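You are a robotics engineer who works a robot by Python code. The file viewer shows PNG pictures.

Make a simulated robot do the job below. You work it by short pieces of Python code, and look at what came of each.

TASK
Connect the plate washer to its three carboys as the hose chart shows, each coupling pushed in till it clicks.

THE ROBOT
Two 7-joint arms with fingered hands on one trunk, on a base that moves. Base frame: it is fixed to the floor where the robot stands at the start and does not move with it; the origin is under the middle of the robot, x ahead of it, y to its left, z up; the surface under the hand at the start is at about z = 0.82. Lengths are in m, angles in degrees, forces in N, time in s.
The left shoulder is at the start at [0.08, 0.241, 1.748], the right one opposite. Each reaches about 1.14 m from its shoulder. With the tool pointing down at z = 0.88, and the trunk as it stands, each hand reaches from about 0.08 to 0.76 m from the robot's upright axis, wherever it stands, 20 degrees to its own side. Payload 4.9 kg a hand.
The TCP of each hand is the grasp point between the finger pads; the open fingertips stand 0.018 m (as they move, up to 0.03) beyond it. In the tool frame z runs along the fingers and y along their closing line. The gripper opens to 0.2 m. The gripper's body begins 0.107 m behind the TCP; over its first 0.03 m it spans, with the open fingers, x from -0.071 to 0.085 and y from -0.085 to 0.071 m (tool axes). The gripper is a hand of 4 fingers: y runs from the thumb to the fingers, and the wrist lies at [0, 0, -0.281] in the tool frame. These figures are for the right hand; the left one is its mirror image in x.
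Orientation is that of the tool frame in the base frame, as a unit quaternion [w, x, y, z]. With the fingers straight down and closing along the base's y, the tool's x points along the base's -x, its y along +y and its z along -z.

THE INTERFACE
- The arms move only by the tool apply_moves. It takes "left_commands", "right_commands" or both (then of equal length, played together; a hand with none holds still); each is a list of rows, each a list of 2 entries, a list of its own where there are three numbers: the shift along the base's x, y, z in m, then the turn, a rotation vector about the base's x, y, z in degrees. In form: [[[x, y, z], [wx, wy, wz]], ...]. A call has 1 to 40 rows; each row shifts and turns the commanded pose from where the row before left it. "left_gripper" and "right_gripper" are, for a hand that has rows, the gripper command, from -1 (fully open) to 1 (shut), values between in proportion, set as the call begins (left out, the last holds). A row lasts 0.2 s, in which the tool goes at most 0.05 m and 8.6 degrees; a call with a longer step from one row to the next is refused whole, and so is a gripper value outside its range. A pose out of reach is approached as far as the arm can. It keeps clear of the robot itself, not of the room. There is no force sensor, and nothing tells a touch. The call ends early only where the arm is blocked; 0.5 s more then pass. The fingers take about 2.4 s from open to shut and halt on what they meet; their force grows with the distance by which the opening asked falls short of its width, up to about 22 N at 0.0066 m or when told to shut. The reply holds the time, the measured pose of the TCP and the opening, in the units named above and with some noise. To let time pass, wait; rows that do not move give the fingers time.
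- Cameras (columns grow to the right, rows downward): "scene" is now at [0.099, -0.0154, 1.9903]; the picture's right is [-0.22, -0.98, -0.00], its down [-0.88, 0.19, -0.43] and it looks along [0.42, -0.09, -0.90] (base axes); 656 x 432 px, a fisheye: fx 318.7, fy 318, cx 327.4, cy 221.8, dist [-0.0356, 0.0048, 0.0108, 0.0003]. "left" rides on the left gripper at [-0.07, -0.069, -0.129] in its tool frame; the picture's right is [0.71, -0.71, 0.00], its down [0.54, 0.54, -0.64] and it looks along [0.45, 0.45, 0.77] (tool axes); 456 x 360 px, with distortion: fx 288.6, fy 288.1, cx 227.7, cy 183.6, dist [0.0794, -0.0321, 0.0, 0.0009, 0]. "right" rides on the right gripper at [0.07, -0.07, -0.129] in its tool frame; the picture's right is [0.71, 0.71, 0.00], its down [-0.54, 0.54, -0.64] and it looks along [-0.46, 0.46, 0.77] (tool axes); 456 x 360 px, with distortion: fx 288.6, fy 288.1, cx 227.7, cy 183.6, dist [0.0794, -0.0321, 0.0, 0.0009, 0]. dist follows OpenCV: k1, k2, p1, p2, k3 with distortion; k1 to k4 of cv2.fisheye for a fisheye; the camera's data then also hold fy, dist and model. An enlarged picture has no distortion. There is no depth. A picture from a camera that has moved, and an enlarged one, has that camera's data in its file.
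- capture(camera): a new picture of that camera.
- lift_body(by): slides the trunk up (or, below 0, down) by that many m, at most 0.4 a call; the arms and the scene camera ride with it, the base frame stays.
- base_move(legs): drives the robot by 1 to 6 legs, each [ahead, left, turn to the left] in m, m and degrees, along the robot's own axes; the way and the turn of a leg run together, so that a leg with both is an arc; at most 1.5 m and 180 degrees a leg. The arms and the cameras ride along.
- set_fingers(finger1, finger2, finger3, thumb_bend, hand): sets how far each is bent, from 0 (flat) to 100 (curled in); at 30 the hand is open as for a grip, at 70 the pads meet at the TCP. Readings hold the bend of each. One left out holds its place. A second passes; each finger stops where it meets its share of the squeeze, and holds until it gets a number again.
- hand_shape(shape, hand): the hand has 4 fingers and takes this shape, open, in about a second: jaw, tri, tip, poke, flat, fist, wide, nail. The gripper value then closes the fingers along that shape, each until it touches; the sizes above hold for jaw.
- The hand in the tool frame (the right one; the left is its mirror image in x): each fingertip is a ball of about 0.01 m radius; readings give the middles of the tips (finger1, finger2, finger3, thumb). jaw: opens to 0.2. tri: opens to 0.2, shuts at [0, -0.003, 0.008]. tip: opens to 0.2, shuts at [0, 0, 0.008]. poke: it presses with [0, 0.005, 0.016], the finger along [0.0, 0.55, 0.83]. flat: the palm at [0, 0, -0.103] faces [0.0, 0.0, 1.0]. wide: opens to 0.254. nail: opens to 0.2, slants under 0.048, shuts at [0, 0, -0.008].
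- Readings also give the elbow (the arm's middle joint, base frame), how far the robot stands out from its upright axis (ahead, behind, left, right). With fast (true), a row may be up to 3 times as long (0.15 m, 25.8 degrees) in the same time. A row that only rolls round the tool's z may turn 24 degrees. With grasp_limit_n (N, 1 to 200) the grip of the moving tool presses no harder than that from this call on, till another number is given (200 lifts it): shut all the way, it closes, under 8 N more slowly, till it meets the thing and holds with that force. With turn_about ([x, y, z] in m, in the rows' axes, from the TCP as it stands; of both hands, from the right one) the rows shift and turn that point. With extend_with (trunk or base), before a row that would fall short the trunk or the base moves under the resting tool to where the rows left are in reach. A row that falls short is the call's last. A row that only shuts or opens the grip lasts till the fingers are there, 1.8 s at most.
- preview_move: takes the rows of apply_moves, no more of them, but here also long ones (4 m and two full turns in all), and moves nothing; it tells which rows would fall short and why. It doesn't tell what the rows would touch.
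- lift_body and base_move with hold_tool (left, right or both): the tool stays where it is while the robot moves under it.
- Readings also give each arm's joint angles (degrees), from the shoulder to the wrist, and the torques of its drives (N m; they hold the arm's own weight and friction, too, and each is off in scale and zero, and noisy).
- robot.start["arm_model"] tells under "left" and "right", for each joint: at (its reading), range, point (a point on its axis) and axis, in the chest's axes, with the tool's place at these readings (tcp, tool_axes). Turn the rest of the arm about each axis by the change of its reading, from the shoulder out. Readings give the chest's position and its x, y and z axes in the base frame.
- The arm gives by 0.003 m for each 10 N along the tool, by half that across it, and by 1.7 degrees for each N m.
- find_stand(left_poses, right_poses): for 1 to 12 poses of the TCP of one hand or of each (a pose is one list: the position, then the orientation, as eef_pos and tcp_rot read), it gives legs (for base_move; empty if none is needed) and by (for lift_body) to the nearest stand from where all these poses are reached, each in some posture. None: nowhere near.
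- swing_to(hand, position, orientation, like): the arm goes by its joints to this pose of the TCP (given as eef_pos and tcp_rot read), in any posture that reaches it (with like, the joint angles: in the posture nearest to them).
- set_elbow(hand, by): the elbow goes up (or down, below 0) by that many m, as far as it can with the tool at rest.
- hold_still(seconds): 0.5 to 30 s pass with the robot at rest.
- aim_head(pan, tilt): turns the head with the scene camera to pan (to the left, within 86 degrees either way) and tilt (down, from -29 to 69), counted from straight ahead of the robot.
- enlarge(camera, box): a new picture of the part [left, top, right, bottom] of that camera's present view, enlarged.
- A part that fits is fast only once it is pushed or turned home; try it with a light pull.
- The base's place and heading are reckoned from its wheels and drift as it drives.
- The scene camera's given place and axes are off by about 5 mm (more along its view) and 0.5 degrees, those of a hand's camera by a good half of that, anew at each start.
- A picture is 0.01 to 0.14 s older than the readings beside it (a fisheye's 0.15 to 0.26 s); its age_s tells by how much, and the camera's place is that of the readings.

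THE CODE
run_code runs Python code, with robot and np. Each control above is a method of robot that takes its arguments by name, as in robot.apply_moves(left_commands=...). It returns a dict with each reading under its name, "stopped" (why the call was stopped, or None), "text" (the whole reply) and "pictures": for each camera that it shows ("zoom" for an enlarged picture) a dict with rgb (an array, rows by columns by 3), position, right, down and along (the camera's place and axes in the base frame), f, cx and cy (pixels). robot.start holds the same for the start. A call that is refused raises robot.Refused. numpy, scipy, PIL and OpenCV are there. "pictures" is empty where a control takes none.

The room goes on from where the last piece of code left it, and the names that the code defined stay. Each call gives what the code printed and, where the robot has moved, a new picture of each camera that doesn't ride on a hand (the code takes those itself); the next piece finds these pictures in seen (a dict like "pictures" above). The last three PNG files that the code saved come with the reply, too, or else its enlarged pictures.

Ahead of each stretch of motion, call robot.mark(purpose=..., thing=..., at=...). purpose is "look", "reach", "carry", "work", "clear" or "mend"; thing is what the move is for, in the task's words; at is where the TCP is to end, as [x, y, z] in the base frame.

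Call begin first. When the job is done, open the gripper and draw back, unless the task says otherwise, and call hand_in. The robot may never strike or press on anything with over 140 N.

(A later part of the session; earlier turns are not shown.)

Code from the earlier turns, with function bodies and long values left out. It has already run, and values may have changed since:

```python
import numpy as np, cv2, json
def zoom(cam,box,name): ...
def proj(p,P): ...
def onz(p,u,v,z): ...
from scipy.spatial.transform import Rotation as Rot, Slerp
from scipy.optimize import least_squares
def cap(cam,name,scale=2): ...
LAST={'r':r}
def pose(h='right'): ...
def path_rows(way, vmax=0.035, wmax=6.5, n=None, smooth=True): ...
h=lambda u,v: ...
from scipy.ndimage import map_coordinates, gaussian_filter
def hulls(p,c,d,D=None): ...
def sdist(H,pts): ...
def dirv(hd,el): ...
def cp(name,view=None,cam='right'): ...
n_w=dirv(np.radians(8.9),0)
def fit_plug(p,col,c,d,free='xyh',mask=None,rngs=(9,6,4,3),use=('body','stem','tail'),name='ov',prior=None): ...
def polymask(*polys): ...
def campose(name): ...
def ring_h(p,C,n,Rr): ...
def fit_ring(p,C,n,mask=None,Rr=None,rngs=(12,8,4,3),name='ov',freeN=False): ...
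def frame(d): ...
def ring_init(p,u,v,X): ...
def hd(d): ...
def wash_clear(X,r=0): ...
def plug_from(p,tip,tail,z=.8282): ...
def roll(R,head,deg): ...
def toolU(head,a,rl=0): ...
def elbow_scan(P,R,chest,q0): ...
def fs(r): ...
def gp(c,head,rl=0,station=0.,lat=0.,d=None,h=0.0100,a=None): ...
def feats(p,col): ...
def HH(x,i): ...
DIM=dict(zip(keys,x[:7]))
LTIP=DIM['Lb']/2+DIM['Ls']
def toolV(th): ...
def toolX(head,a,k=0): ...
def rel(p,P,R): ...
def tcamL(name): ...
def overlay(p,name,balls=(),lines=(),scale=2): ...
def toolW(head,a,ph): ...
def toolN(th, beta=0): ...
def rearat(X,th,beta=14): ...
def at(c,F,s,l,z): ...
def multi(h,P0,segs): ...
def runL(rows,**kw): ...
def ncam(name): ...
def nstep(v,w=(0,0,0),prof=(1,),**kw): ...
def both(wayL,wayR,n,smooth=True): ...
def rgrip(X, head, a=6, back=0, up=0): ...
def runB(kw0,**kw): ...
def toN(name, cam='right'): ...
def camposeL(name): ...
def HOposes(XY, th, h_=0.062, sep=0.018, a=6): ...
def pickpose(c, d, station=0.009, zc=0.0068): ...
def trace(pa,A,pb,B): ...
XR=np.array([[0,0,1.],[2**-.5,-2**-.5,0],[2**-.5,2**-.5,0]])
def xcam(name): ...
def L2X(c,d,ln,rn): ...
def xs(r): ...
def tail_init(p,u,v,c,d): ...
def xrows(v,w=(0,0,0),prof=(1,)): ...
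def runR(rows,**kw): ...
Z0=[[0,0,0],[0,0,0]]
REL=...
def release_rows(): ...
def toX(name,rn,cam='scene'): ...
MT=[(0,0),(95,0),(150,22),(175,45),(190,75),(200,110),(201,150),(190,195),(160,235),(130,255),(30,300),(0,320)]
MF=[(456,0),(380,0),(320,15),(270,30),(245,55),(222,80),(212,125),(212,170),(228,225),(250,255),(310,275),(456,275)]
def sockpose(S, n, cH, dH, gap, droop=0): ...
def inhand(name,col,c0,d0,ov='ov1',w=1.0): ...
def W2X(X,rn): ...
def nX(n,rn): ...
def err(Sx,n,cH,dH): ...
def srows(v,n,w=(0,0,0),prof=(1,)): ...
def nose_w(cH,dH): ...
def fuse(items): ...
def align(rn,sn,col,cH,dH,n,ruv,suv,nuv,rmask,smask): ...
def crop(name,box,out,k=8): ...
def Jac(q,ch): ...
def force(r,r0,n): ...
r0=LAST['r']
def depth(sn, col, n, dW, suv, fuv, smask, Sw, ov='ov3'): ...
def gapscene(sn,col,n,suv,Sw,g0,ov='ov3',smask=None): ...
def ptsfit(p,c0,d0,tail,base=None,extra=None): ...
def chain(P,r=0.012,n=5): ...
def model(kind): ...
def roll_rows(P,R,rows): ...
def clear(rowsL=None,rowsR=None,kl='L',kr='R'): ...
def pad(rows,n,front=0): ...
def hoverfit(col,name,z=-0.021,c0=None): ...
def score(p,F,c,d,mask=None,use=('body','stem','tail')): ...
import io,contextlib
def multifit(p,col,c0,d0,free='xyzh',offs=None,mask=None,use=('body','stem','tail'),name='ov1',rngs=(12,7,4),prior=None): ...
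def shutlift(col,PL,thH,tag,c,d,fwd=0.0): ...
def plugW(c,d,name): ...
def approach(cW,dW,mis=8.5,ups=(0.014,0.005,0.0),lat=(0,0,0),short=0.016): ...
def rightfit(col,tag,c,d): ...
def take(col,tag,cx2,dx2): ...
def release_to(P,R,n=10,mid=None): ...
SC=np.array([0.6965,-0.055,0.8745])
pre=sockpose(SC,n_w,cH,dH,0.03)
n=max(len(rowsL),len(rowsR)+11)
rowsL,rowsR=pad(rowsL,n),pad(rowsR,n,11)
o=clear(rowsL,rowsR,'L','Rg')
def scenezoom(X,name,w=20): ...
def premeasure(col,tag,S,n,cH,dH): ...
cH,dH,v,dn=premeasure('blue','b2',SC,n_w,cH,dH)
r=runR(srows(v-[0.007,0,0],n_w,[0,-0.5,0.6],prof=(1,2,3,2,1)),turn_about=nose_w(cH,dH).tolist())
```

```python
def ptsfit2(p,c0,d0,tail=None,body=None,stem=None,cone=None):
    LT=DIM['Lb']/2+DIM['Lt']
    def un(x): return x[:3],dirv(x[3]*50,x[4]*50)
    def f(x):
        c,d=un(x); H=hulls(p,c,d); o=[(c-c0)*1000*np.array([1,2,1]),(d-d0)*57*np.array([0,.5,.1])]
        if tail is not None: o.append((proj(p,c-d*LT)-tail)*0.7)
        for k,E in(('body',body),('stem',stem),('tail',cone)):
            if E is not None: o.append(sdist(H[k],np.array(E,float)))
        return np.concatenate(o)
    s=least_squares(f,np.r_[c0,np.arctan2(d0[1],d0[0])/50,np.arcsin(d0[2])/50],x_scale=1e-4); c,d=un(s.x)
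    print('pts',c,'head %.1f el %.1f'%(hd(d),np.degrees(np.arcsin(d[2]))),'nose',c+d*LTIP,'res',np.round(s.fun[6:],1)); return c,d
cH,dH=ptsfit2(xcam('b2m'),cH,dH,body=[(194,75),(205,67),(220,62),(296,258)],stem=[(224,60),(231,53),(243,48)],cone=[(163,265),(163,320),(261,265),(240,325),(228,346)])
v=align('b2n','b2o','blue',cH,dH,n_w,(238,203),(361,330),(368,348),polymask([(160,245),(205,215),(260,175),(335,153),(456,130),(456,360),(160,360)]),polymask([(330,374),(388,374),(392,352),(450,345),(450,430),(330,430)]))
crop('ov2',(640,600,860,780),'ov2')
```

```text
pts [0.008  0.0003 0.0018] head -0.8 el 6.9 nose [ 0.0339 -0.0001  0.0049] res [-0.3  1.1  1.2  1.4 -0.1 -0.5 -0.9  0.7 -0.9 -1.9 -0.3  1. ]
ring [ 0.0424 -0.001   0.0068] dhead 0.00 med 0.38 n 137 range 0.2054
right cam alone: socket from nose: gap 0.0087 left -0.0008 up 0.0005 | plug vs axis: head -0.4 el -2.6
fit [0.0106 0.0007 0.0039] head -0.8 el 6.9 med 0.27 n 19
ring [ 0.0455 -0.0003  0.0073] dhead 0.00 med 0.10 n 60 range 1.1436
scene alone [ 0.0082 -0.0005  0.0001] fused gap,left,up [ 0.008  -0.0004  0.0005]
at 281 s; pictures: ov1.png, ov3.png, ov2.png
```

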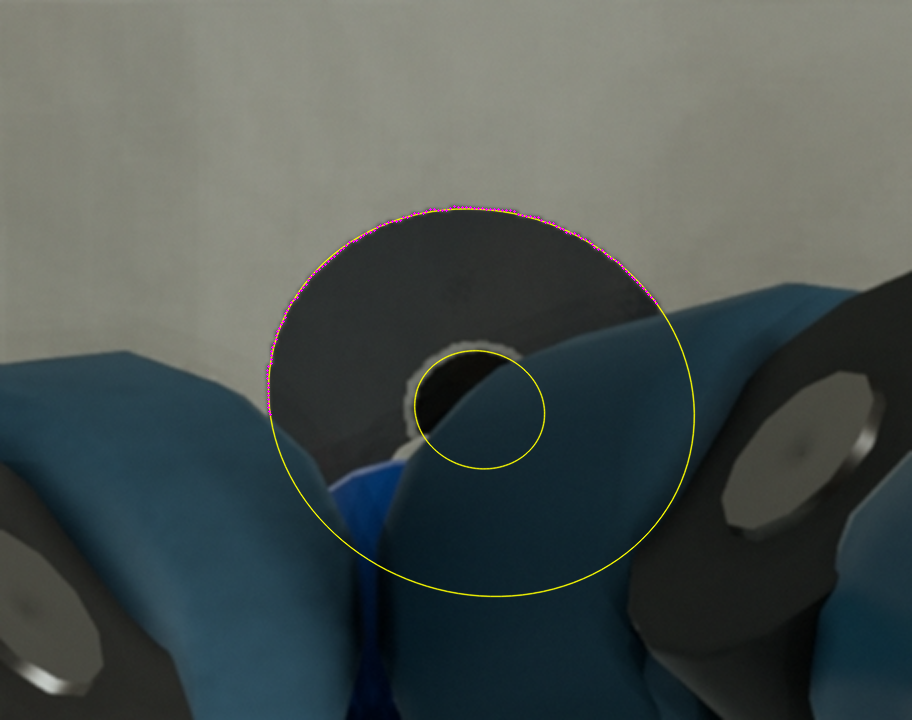

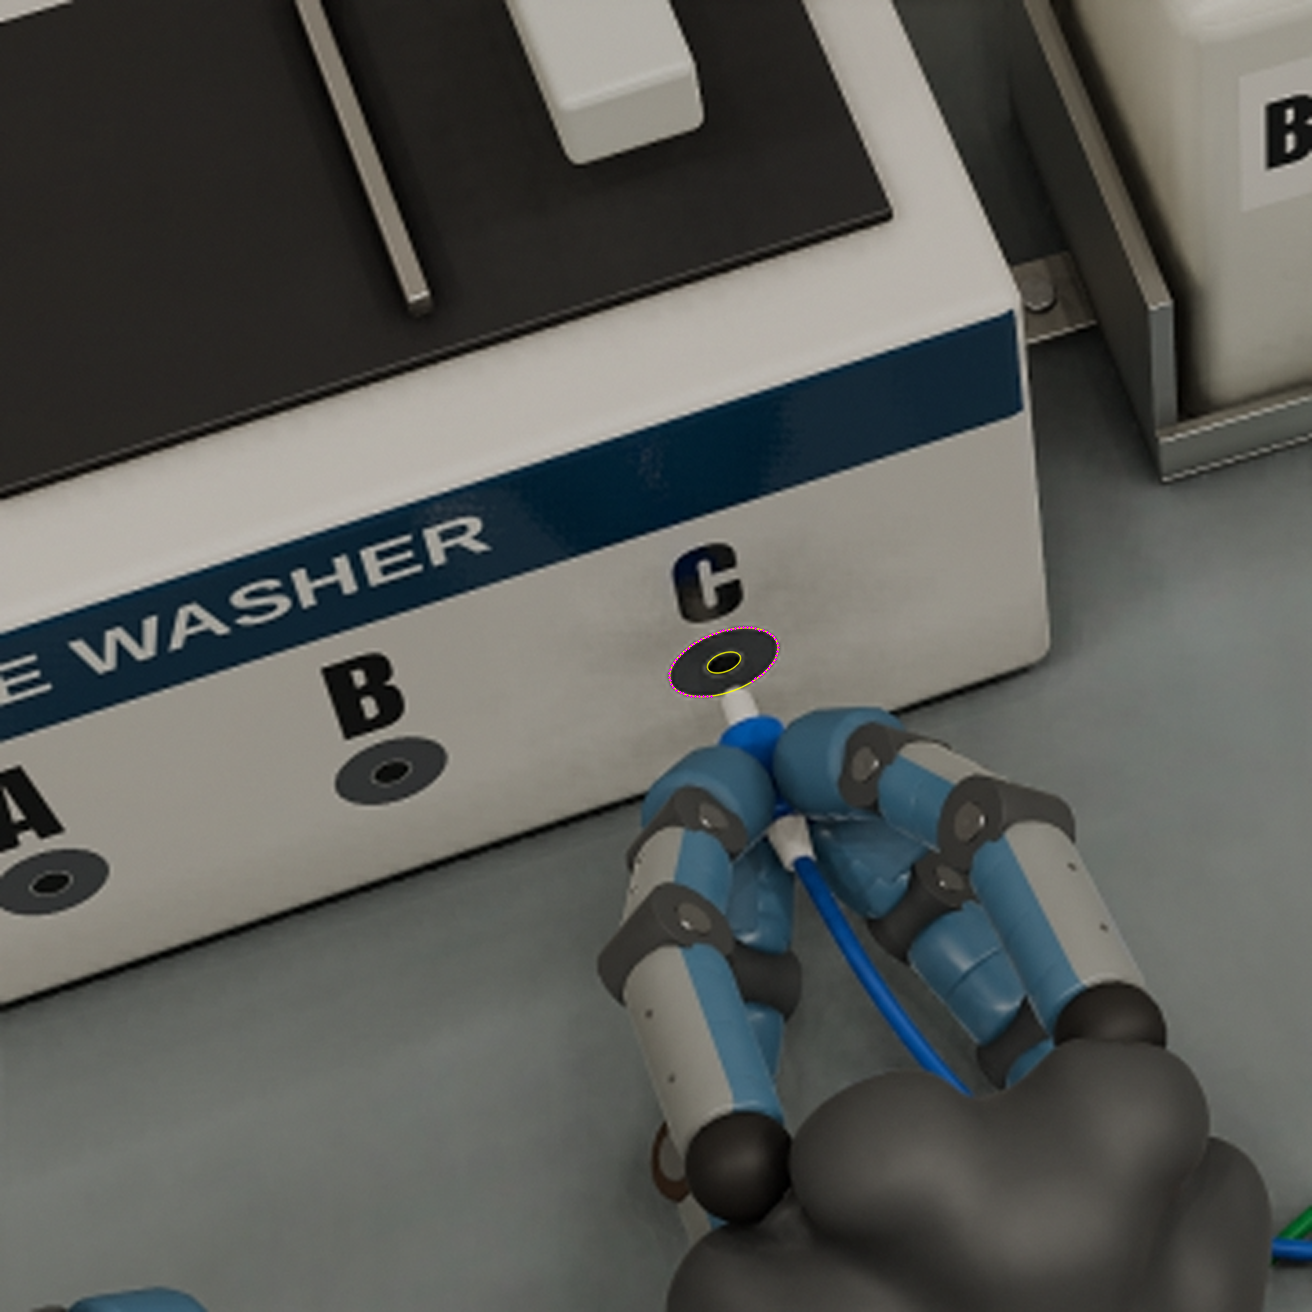

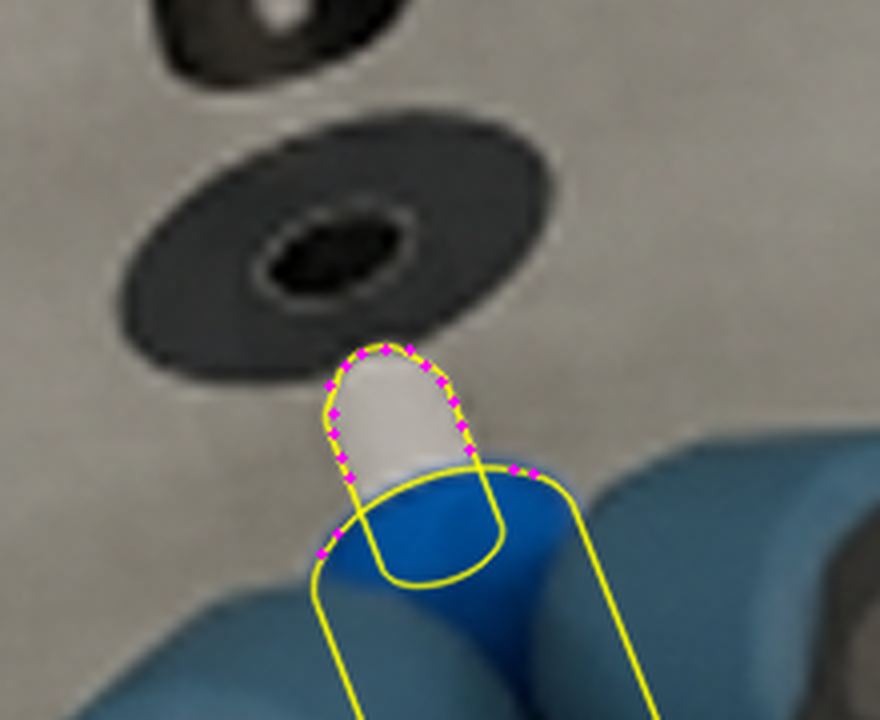

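```python
def force(r,r0,n):
    J=Jac(r['right_joint angles'],np.array(r['chest position']))[:3]; w=np.array([1,1,1,1,4,4,4.])
    dt=np.array(r['right_joint torques'])-r0['right_joint torques']
    F=np.linalg.lstsq(J.T*w[:,None],dt*w,rcond=None)[0]@frame(n); print('force on the work (fwd,left,up)',np.round(F,1),'moved',np.round((np.array(r['right_eef_pos'])-r0['right_eef_pos'])@frame(n),4)); return F
def look(tag,col,n,S,suv):
    zoom('right',[195,120,265,182],tag+'R'); scenezoom(S,tag+'S'); u,v_=[int(x) for x in suv]; crop(tag+'S',(u-50,v_-40,u+60,v_+50),'ov3',16)
    return gapscene(tag+'S',col,n,suv,S,0)
def insert(tag,col,n,S,v,suv,up2=0.0):
    global r0
    r0=LAST['r']
    r=runR(srows([v[0]-0.003,v[1],v[2]],n,prof=(1,1))+srows([0.008,0,0],n,prof=(1,1,1,1))); F=force(r,r0,n)
    g=look(tag+'1',col,n,S,suv)
    if g<0.0112 and F[0]<14:
        r=runR(srows([0.0155,0,up2],n,prof=(1,1,1,1,1,1,1)),right_gripper=1,grasp_limit_n=22); force(r,r0,n)
        g=look(tag+'2',col,n,S,suv)
    return g
robot.mark(purpose='work',thing='second blue hose coupling into port C',at=(pose()[0]+n_w*0.021).tolist())
g=insert('b2p','blue',n_w,SC,v,(361,330))
```

```text
t 282.3 [68.0, 68.0, 68.0, 67.0] tips [[0.0003, 0.0107, 0.011], [-0.0003, -0.0108, 0.0108], [0.0009, -0.0107, -0.0104], [0.0001, 0.0107, -0.0107]] open 0.011 TCP [0.657, -0.0615, 0.8768] tau [0.12, 5.0, -3.53, 13.08, -0.26, 1.88, 0.15] 
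force on the work (fwd,left,up) [ 4.4  0.7 -0.5] moved [ 0.0113 -0.0007  0.001 ]
ring [ 0.6986 -0.055   0.875 ] dhead 0.00 med 0.08 n 37 range 1.1433
body-to-wall gap 0.0100 ring px [361.6 330.7]
t 284.0 [68.0, 69.0, 68.0, 68.0] tips [[0.0001, 0.0101, 0.0093], [-0.0016, -0.0097, 0.0098], [0.0001, -0.0107, -0.0093], [-0.0008, 0.0093, -0.0095]] open 0.0108 TCP [0.6678, -0.0591, 0.8755] tau [1.23, 9.42, -2.53, 17.45, -0.69, 1.74, 0.23] 
force on the work (fwd,left,up) [19.9  2.6 -2. ] moved [ 0.0224  0.     -0.0003]
ring [ 0.6916 -0.0551  0.8862] dhead 0.00 med 0.12 n 33 range 1.1320
body-to-wall gap -0.0003 ring px [359.9 329.5]
at 284 s; pictures: scene, b2p2R.png, b2p2S.png, ov3.png
```

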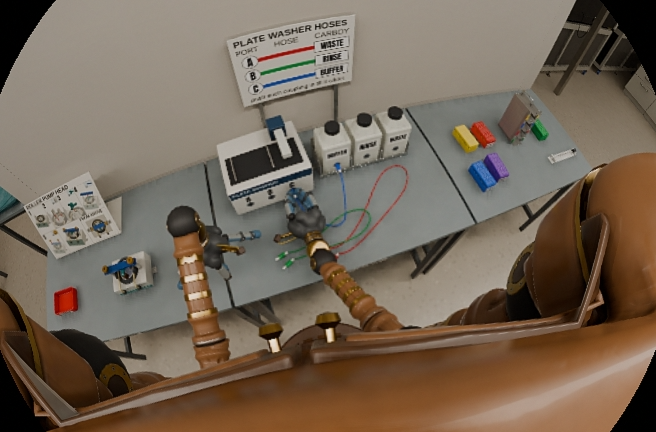

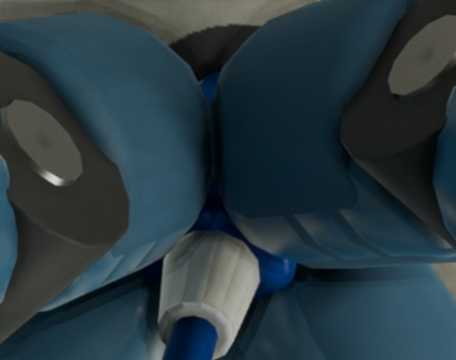

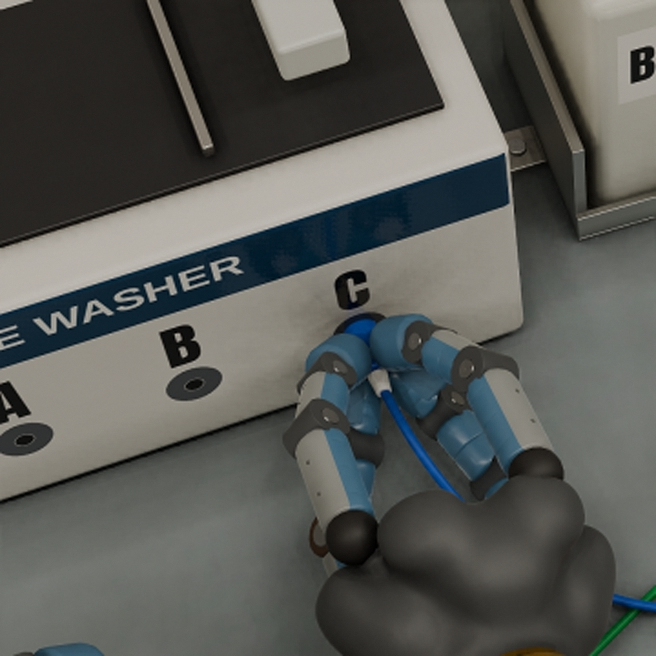

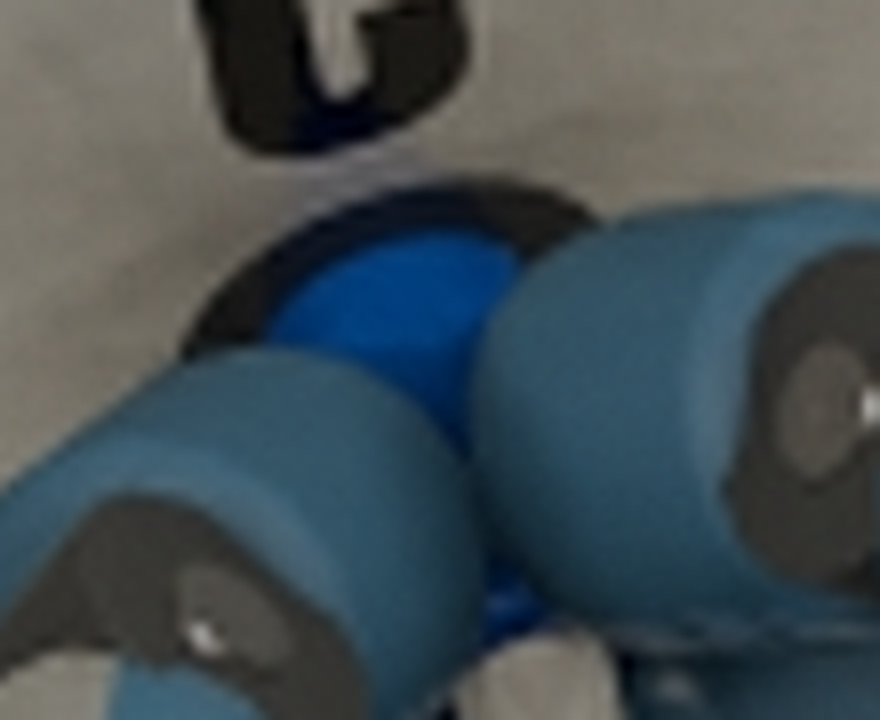

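```python
def pulltest(tag,col,n,S,suv,what,extra=0.0015,back=0.0135):
    robot.mark(purpose='work',thing=what+' (press home, light pull)',at=(pose()[0]-n*0.003).tolist())
    r=runR(srows([extra,0,0],n)+[Z0]+srows([-back,0,0],n,prof=(3,3,2,2,1))); force(r,r0,n)
    return look(tag+'3',col,n,S,suv)
g=pulltest('b2p','blue',n_w,SC,(362,331),'second blue hose coupling in port C')
```

```text
t 285.6 [68.0, 69.0, 68.0, 68.0] tips [[0.0, 0.0115, 0.01], [-0.0013, -0.0098, 0.0107], [0.0001, -0.0107, -0.0093], [-0.0004, 0.0105, -0.01]] open 0.0108 TCP [0.6661, -0.0603, 0.8775] tau [-0.27, 0.04, -2.49, 11.86, -0.28, 2.15, 0.24] 
force on the work (fwd,left,up) [-8.8 -1.1  2.1] moved [ 0.0205 -0.0009  0.0017]
ring [ 0.6983 -0.0549  0.8759] dhead 0.00 med 0.11 n 33 range 1.1408
body-to-wall gap -0.0003 ring px [363.5 331.6]
at 286 s; pictures: scene, b2p3R.png, b2p3S.png, ov3.png
```

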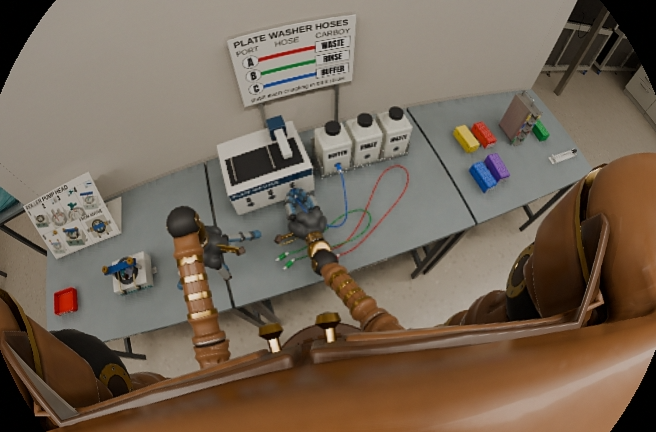

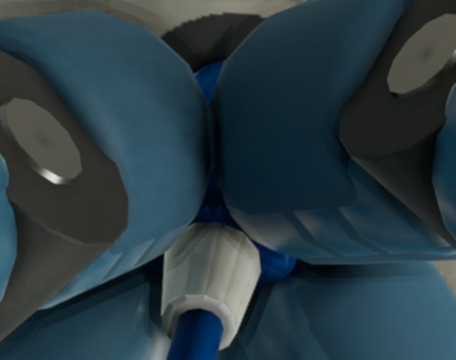

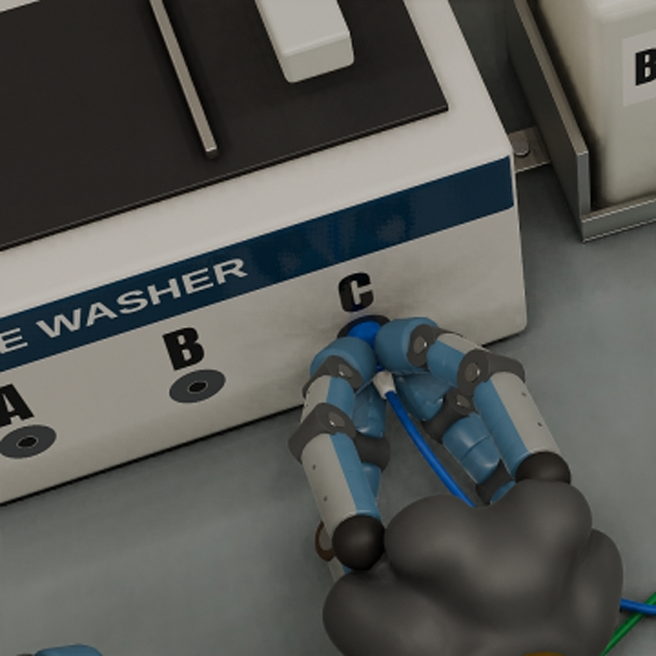

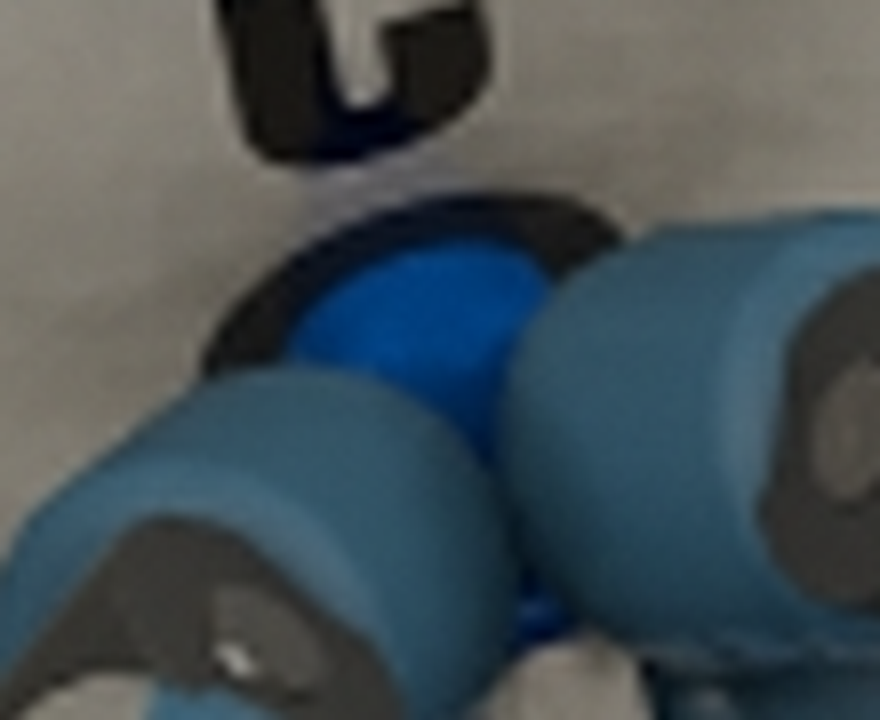

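```python
p=scenezoom([0.46,0.0,0.83],'z162',60); ps=cp('z162',cam='scene')
print(proj(ps,[[0.472,0.024,.8282],[0.44,0.002,.8282]]))
```

```text
[[309.9733 312.7156]
 [371.2795 371.4819]]
at 286 s; pictures: z162.png
```

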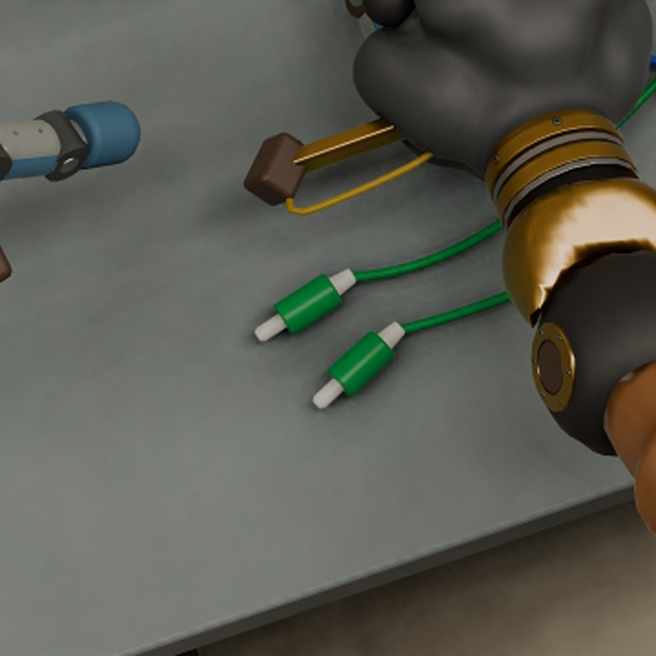

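```python
g1=fit_plug(ps,'green',*plug_from(ps,(258,336),(354,276)),name=None); g2=fit_plug(ps,'green',*plug_from(ps,(317,404),(399,326)),name=None)
Fg=frame(g1[1]); thg=hd(g1[1]); print('g2 rel',(g2[0]-g1[0])@Fg)
def letgo_rows(n,ease=0.003):
    return srows([ease,0,0],n)+[Z0]*2+srows([-0.028,0,0.012],n,prof=(1,2,3))
def flow(P0R0,way,n):
    rr=path_rows([P0R0]+way,n=n+1)
    return [[np.sum([rr[0][0],rr[1][0]],0).tolist(),np.sum([rr[0][1],rr[1][1]],0).tolist()]]+rr[2:]
thH=88; PL,Xg=HOposes((0.505,0.018),thH,h_=0.068)
rowsR=letgo_rows(n_w); P1=roll_rows(*pose(),rowsR)[-1]
rowsR+=flow(P1,[(P1[0]+[-0.04,-0.015,0.05],toolX(15,12,3)),(np.array([0.54,-0.14,0.95]),toolX(55,12,3)),rgrip(Xg-dirv(np.radians(thH),0)*0.17,thH,a=12,up=0.04)],15)
mid=(g2[0]-g1[0])@Fg[:,1]/2
w1=rearat(at(g1[0],Fg,-0.003,mid,0.04),thg); w2=rearat(at(g1[0],Fg,-0.003,mid,0.0125),thg); w3=rearat(at(g1[0],Fg,-0.003,-0.015,0.0125),thg)
rowsL=multi('left',pose('left'),[([w1],0.025,5),([w2],0.009,5),([w3],0.009,5)])
n=len(rowsL)+12; rowsL,rowsR=pad(rowsL,n,12),pad(rowsR,n); print(n)
o=clear(rowsL,rowsR); print(o[:,0].round(3))
print(robot.preview_move(left_commands=rowsL,right_commands=rowsR)['text'][:400])
```

```text
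fit [0.4764 0.0244 0.8282] head 113.2 el 0.0 med 0.32 n 88
fit [0.4447 0.0061 0.8282] head 123.4 el 0.0 med 0.33 n 86
g2 rel [-0.0043  0.0364  0.    ]
31
min clearance hands 0.054  L-washer 0.143  R-washer 0.003  L-bench 0.000  R-bench -0.000 at rows [ 6 31  1 25  0]
[0.058 0.058 0.058 0.058 0.057 0.055 0.054 0.062 0.081 0.112 0.128 0.138
 0.147 0.151 0.153 0.154 0.153 0.153 0.156 0.161 0.167 0.171 0.173 0.175
 0.177 0.177 0.178 0.18  0.181 0.182 0.182 0.182]
every row is in reach
left fingertips at the last pose, as now bent (base frame): [[0.49, 0.03, 0.832], [0.457, 0.169, 0.864], [0.378, 0.288, 0.905], [0.412, 0.149, 0.864]]
right fingertips at the last pose, as now bent (base frame): [[0.484, -0.168, 0.939], [0.505, -0.169, 0.94], [0.506, -0.172, 0.92], [0.486, -0.172, 0.919]]
at 286 s; pictures: scene
```

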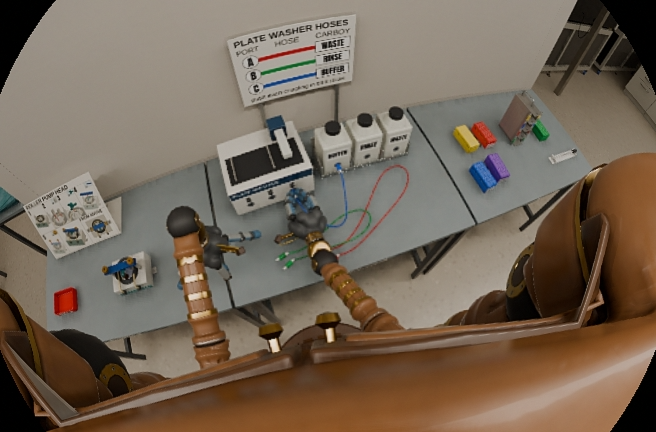

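```python
w1=rearat(at(g1[0],Fg,0.002,0.0187,0.035),thg); w2=rearat(at(g1[0],Fg,0.002,0.0187,0.0125),thg); w3=rearat(at(g1[0],Fg,0.0,-0.015,0.0125),thg)
rowsR=[x for x in rowsR if x is not Z0 or True][:21]; rowsL=path_rows([pose('left'),w1],n=9); n=21
robot.mark(purpose='clear',thing='blue hose coupling in port C',at=[0.495,-0.178,0.93])
r=runB(dict(left_commands=pad(rowsL,n,12),right_commands=pad(rowsR,n)),right_gripper=0.64)
robot.mark(purpose='work',thing='green hose coupling (nudge it from its twin)',at=w3[0].tolist())
rows=multi('left',w1,[([w2],0.009,5),([w3],0.008,5)])
r=runB(dict(left_commands=rows,right_commands=[Z0]*len(rows)),right_gripper=0.42)
scenezoom([0.55,-0.08,0.83],'z163',110); cap('right','r114')
```

```text
t 294.3 stopped None pos [0.402, 0.1518, 0.8788] rot [-0.105, 0.543, 0.83, 0.067] bend [0.0, 70.0, 0.0, 59.0] open 0.0296
 tips [[-0.1446, 0.0005, -0.0116], [0.0001, 0.0247, -0.0075], [0.1453, -0.0006, -0.0125], [0.0005, -0.0249, -0.0075]]
 q [-5.3, -12.3, -9.4, 107.6, -13.6, -104.2, 36.0] tau [0.74, 7.68, 0.8, 11.16, -0.25, -0.03, 0.13] chest [0.003, -0.0481, 1.5979]
t 294.3 stopped None pos [0.494, -0.178, 0.9313] rot [-0.232, 0.308, 0.713, 0.586] bend [63.0, 63.0, 63.0, 62.0] open 0.0367
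 tips [[0.0278, 0.0008, 0.0079], [0.0003, 0.028, 0.0076], [-0.0277, -0.0002, 0.0083], [0.0002, -0.0276, 0.0083]]
 q [55.5, 1.9, -35.1, 71.1, -106.3, 104.0, 113.4] tau [-0.13, 11.05, -0.52, 11.37, 1.89, 0.73, 0.18] chest [0.003, -0.0481, 1.5979]
t 297.0 stopped None pos [0.4322, 0.1638, 0.8565] rot [-0.105, 0.543, 0.83, 0.067] bend [0.0, 70.0, 0.0, 59.0] open 0.0296
 tips [[-0.1446, 0.0005, -0.0116], [0.0001, 0.0247, -0.0075], [0.1453, -0.0006, -0.0125], [0.0005, -0.0249, -0.0075]]
 q [-4.3, -8.6, -8.1, 101.4, -12.9, -101.3, 34.6] tau [0.75, 9.77, 1.13, 11.38, -0.41, -0.06, 0.22] chest [0.0034, -0.0481, 1.5979]
t 297.0 stopped None pos [0.4943, -0.1771, 0.9304] rot [-0.232, 0.309, 0.712, 0.587] bend [58.0, 58.0, 58.0, 58.0] open 0.0585
 tips [[0.0393, 0.0001, 0.0078], [-0.0001, 0.0389, 0.0079], [-0.039, -0.0006, 0.0084], [-0.0006, -0.0394, 0.0083]]
 q [55.6, 1.8, -35.0, 71.1, -106.5, 104.1, 113.2] tau [-0.02, 11.14, -0.61, 11.38, 1.87, 0.91, 0.14] chest [0.0034, -0.0481, 1.5979]
at 297 s; pictures: scene, z163.png, r114.png
```

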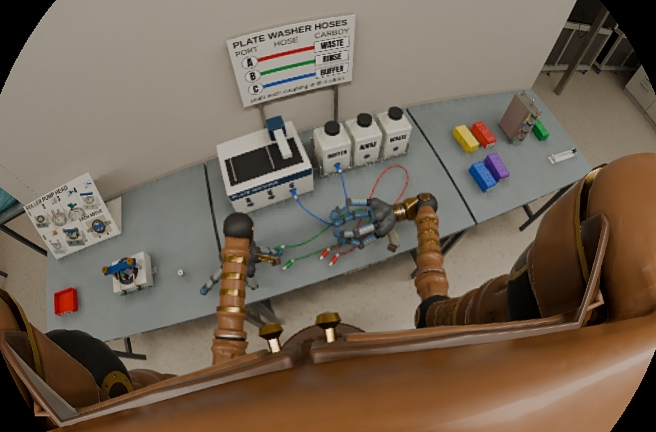

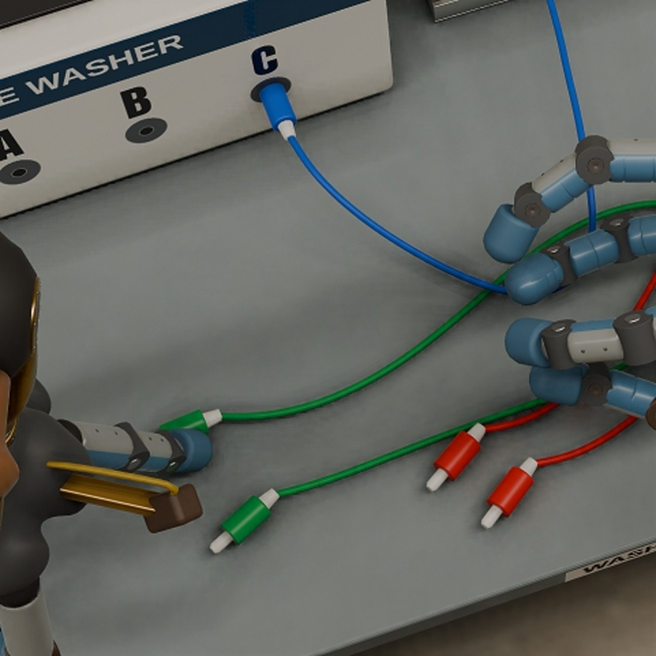

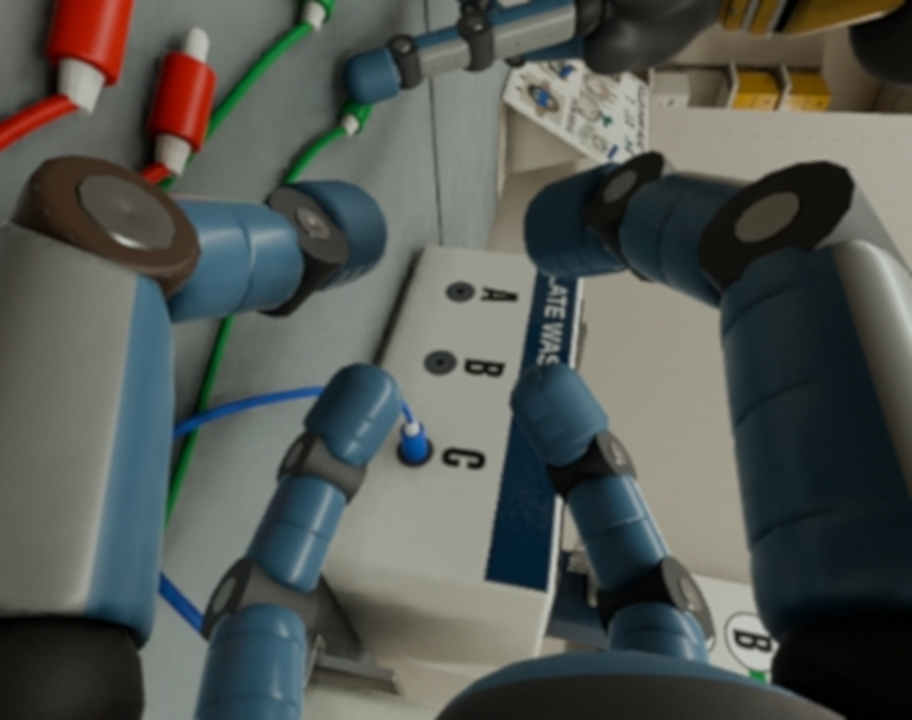

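```python
ps=cp('z163',cam='scene'); T=onz(ps,220,415,.8282); dg=onz(ps,165,428,.8282)-T; dg/=np.linalg.norm(dg); cg=T+dg*0.0233; print(cg,hd(dg))
th=hd(dg); Fg=frame(dg); hov=at(cg,Fg,0.0092,0,0.028); P0,R0=pose('left')
way=[(P0+frame(dirv(np.radians(thg),0))@[-0.012,0.002,0.02],toolN(thg-2,8)),(at(cg,Fg,0.05,0.004,0.043),toolN(th,0)),(hov,toolN(th))]
rows=path_rows([(P0,R0)]+way,0.025,5); clear(rows,None)
robot.mark(purpose='reach',thing='green hose coupling',at=hov.tolist())
r=runL(rows)
zoom('left',[175,105,275,195],'g1v'); c,d=multifit(ncam('g1v'),'green',[-0.0092,0,-0.021],dirv(0,0),free='xyzhe',prior=lambda c,d:np.array([d[2]*5]))
```

```text
[0.5107 0.0344 0.8282] 92.2451420913791
min clearance hands 0.059  L-washer 0.081  R-washer 0.170  L-bench 0.000  R-bench 0.056 at rows [10  8  0  0  0]
t 299.6 stopped None pos [0.5105, 0.0433, 0.8485] rot [0.0, 0.694, 0.72, 0.004] bend [0.0, 70.0, 0.0, 59.0] open 0.0296
 tips [[-0.1446, 0.0005, -0.0116], [0.0001, 0.0247, -0.0075], [0.1453, -0.0006, -0.0125], [0.0005, -0.0249, -0.0075]]
 q [-8.1, -0.7, -11.3, 93.6, -0.5, -92.7, 21.6] tau [1.03, 14.37, 1.72, 11.38, 0.18, 0.32, 0.13] chest [0.0055, -0.0481, 1.5986]
fit [-0.0088  0.0057 -0.0216] head 9.9 el -0.6 med 0.23 n 181
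at 300 s; pictures: scene, g1v.png, ov1.png
```

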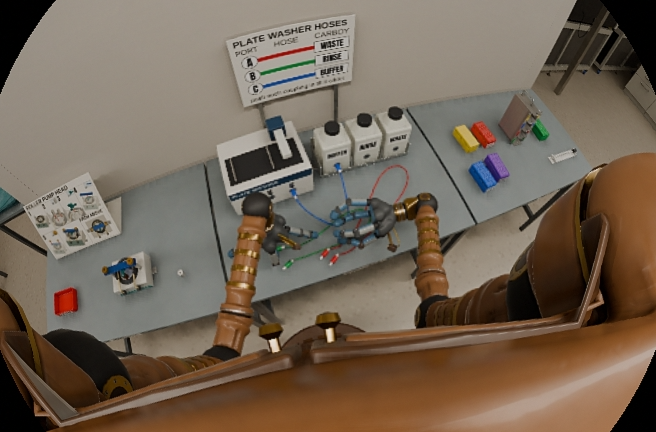

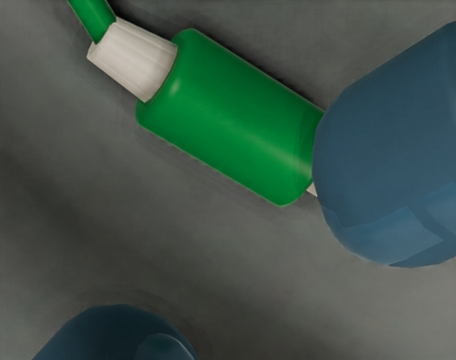

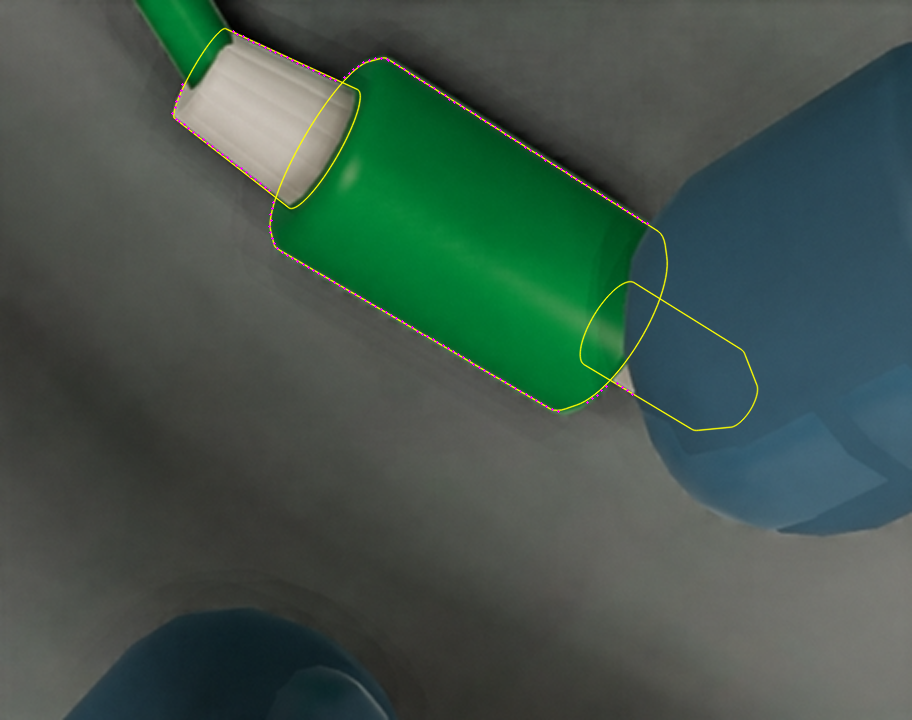

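```python
def descend(col,tag,c,d,what):
    Pp,Rp=pickpose(c,d,station=0.0092); P0,R0=pose('left'); print('step',Pp-P0)
    robot.mark(purpose='reach',thing=what,at=Pp.tolist())
    k=max(2,int(np.ceil(abs(hd(d))/4))+1)
    rows=path_rows([(P0,R0),(Pp+[0,0,0.017],Rp)],n=k)+nstep([0,0,-0.017],prof=(3,2,1))
    r=runL(rows); zoom('left',[170,110,300,240],tag+'w')
    c,d=multifit(ncam(tag+'w'),col,[-0.0092,0,0.0068-0.0092*d[2]],dirv(0,np.arcsin(d[2])),free='xyzhe',offs=[(0,0,0),(.002,0,0),(-.002,0,0),(0,.002,0),(0,-.002,0)],rngs=(10,6,4)); e=c+d*0.0092-[0,0,0.0068]; print('pinch error',e)
    return c,d,e
c,d,e=descend('green','g1',c,d,'green hose coupling')
if abs(e[0])<0.002 and abs(e[1])<0.003 and -0.0008<e[2]<0.0015:
    P0,R0=pose('left'); thH=90; PL,Xg=HOposes((P0[0]-0.001,P0[1]-0.02),thH,h_=0.068)
    robot.mark(purpose='carry',thing='green hose coupling',at=PL.tolist())
    c,d=shutlift('green',PL,thH,'g1',c,d,e[0])
```

```text
step [-0.0071  0.0001 -0.0286]
t 301.2 stopped None pos [0.5039, 0.0427, 0.8213] rot [-0.001, 0.631, 0.776, -0.001] bend [0.0, 70.0, 0.0, 59.0] open 0.0297
 tips [[-0.1446, 0.0005, -0.0116], [0.0001, 0.0247, -0.0075], [0.1453, -0.0006, -0.0125], [0.0005, -0.0249, -0.0075]]
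 q [-8.1, -1.0, -11.3, 90.1, -0.3, -89.1, 31.3] tau [1.63, 13.54, 1.59, 10.0, -0.01, 0.34, 0.2] chest [0.0052, -0.048, 1.5987]
fit [-0.0083  0.0003  0.0062] head 0.6 el 0.2 med 0.25 n 181
pinch error [ 0.0009  0.0004 -0.0005]
t 302.9 stopped None pos [0.504, 0.0433, 0.8225] rot [0.003, 0.63, 0.776, -0.001] bend [12.0, 73.0, 10.0, 62.0] open 0.0143
 tips [[-0.1324, -0.0003, -0.0028], [0.0, 0.0168, -0.0088], [0.1371, -0.0007, -0.0054], [0.0, -0.0149, -0.0091]]
 q [-7.9, -1.1, -11.1, 90.5, 0.1, -89.0, 30.9] tau [1.6, 11.34, 1.76, 7.59, -0.45, -0.11, 0.15] chest [0.0044, -0.0491, 1.5989]
fit [-0.0095  0.0004  0.0073] head 0.5 el 1.0 med 0.25 n 162
tip distance 0.0317
t 304.9 stopped None pos [0.5018, 0.0234, 0.8794] rot [-0.003, 0.706, 0.708, 0.001] bend [17.0, 73.0, 16.0, 63.0] open 0.0134
 tips [[-0.1271, 0.0004, 0.0009], [0.0, 0.0168, -0.0088], [0.1293, 0.0003, 0.0], [0.0, -0.0151, -0.0084]]
 q [-9.5, -0.5, -12.6, 97.8, -0.4, -97.5, 22.2] tau [0.73, 15.79, 1.53, 11.29, 0.03, 0.16, 0.13] chest [0.0035, -0.05, 1.5997]
fit [-0.0093 -0.      0.0064] head 1.1 el 3.1 med 0.27 n 151
at 305 s; pictures: scene, g1l.png, g1r.png, g1b.png
```

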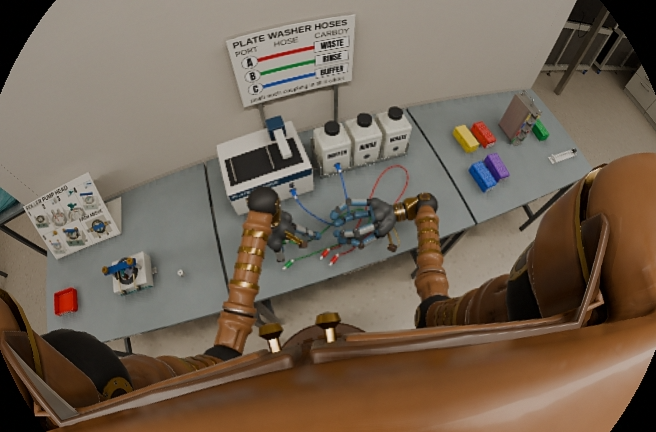

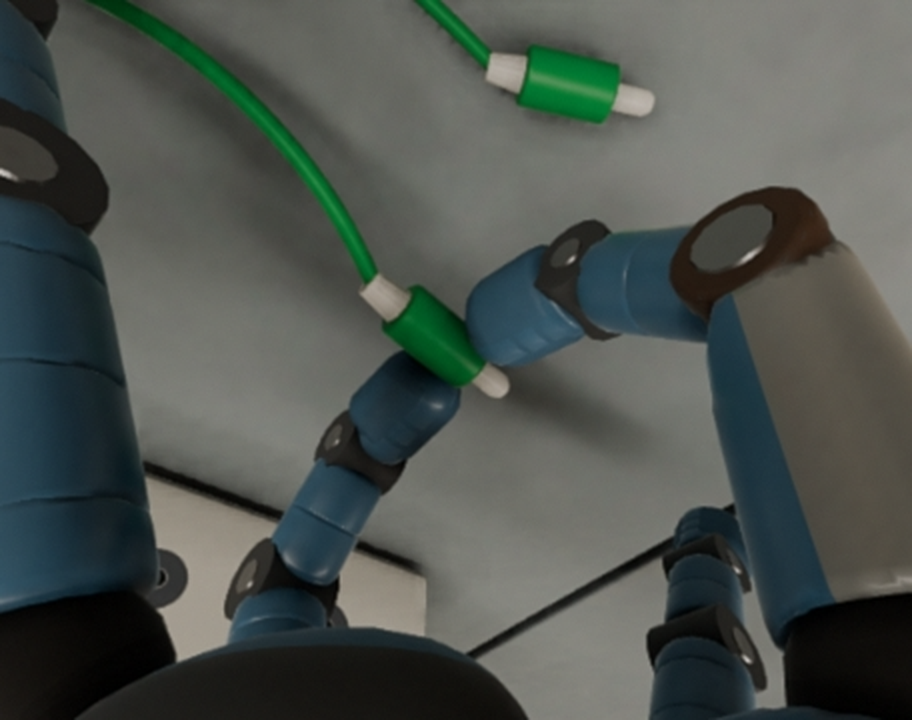

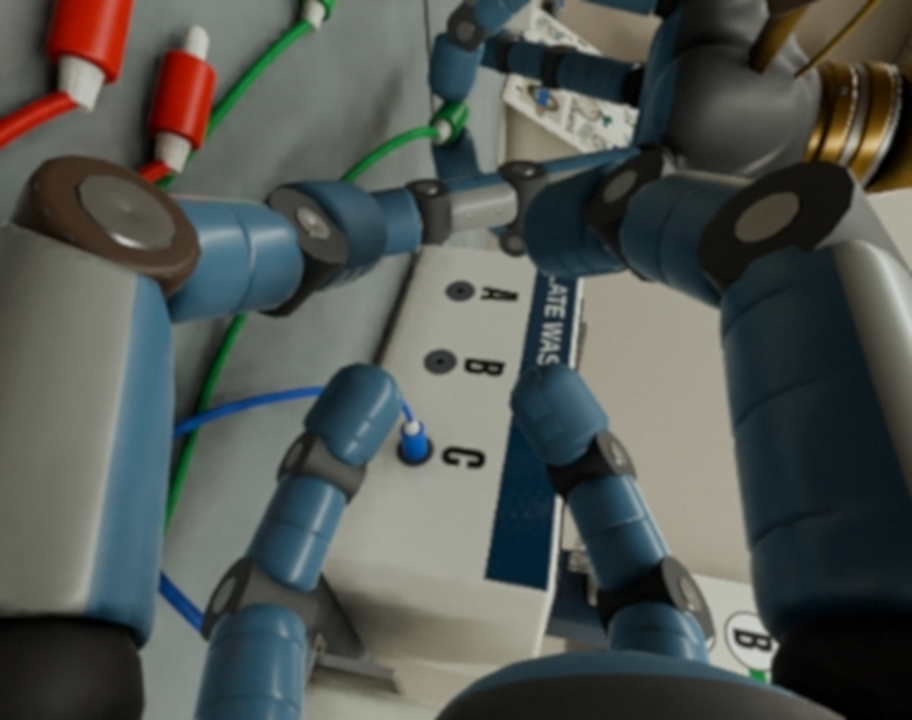

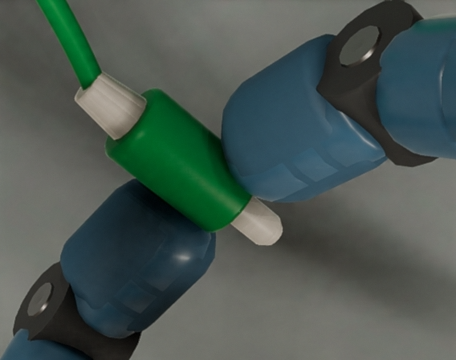

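```python
poseL_cam=camposeL('g1l'); pl,pr=ncam('g1l'),toN('g1r')
A=[h(*x) for x in[(372,280),(340,215),(290,145),(220,75),(150,25),(100,0)]]
B=[h(*x) for x in[(445,131),(425,131),(405,138),(380,155),(348,180),(290,245),(243,318),(215,375),(190,440),(168,530)]]
for X,e_ in trace(pl,A,pr,B): print(np.round(X,3),e_)
print([np.round(onz(pr,*b,-0.056),3) for b in B[6:]])
print('red',[np.round(onz(pr,*h(*b),-0.051),3) for b in[(185,100),(92,15)]],'blue',[np.round(onz(pr,*h(*b),-0.05),3) for b in[(178,432),(165,580),(200,628)]])
```

```text
[-0.032  0.     0.005] 0.0
[-0.046  0.002 -0.008] 0.0004
[-0.065  0.011  0.001] 0.0008
[-0.081  0.018  0.013] 0.0
[-0.099  0.003 -0.017] 0.0
[-0.11  -0.003 -0.025] 0.0001
[array([-0.146, -0.043, -0.056]), array([-0.174, -0.051, -0.056]), array([-0.199, -0.063, -0.056]), array([-0.226, -0.085, -0.056])]
red [array([-0.146,  0.046, -0.051]), array([-0.173,  0.074, -0.051])] blue [array([-0.208, -0.048, -0.05 ]), array([-0.241, -0.092, -0.05 ]), array([-0.24 , -0.133, -0.05 ])]
at 305 s; pictures: none, as the robot has not moved
```

```python
def slidein(col,tag,c,d,what,tilt=0.,lift=0.,ups=(0.014,0.005,0.0),lat=(0,0,0),mis=8.5,**kw):
    cW,dW=plugW(c,d,tag+'b'); Pl,Rl=camposeL(tag+'b'); ax=frame(dirv(np.radians(hd(dW)),0))[:,1]
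    Rt=Rot.from_rotvec(ax*np.radians(tilt)); cW=Pl+Rt.apply(cW-Pl)+[0,0,lift]; dW=Rt.apply(dW)
    way,fin=approach(cW,dW,mis=mis,ups=ups,lat=lat,short=0.019)
    rowsR=path_rows([pose('right')]+way,vmax=0.016,wmax=4); n=len(rowsR)
    rowsL=pad([[[0,0,lift/3],(ax*tilt/3).tolist()]]*3,n)
    o=clear(rowsL,rowsR,'Lg'); t=robot.preview_move(left_commands=rowsL,right_commands=rowsR)['text']; print(t[:120])
    if not t.startswith('every row') or o[:,0].min()<-0.002: return None
    robot.mark(purpose='reach',thing=what,at=fin[0].tolist())
    r=runB(dict(left_commands=rowsL,right_commands=rowsR),**kw) if (tilt or lift or kw) else runR(rowsR)
    return rightfit(col,tag,c,d)
res=slidein('green','g1',c,d,'green hose coupling',tilt=3,lift=0.003,ups=(0.02,0.013,0.002),left_gripper=1,grasp_limit_n=8)
```

```text
heading 91.1 pitch 8.0
min clearance hands 0.003  L-washer 0.093  R-washer 0.127  L-bench 0.039  R-bench 0.015 at rows [ 7  3 13  3 13]
every row is in reach
left fingertips at the last pose, as now bent (base frame): [[0.503, -0.104, 0.888], [0.518, 0.024
t 307.9 stopped None pos [0.5027, 0.0239, 0.8838] rot [0.018, 0.706, 0.708, -0.014] bend [17.0, 73.0, 16.0, 62.0] open 0.013
 tips [[-0.1271, 0.0004, 0.0009], [0.0, 0.0168, -0.0088], [0.1293, 0.0003, 0.0], [-0.0004, -0.0154, -0.0089]]
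 q [-8.6, -1.4, -11.6, 99.1, 2.0, -96.4, 20.6] tau [0.93, 14.61, 1.46, 11.4, 0.16, 0.23, 0.06] chest [0.0051, -0.0474, 1.5989]
t 307.9 stopped None pos [0.5023, -0.0215, 0.8927] rot [-0.258, 0.285, 0.7, 0.602] bend [58.0, 58.0, 58.0, 58.0] open 0.0585
 tips [[0.0393, 0.0001, 0.0078], [-0.0001, 0.0389, 0.0079], [-0.039, -0.0006, 0.0084], [-0.0006, -0.0394, 0.0083]]
 q [38.4, 5.5, -43.1, 59.2, -92.5, 84.9, 108.9] tau [-0.07, 12.21, 0.02, 10.99, 1.99, 0.93, 0.11] chest [0.0051, -0.0474, 1.5989]
via poses [0.0276 0.0011 0.0028] 0.2107445363282415 8.82615482342236
fit [ 0.0248 -0.0003  0.0027] head 0.5 el 8.6 med 0.27 n 143
at 308 s; pictures: scene, g1d.png, g1e.png, ov1.png
```

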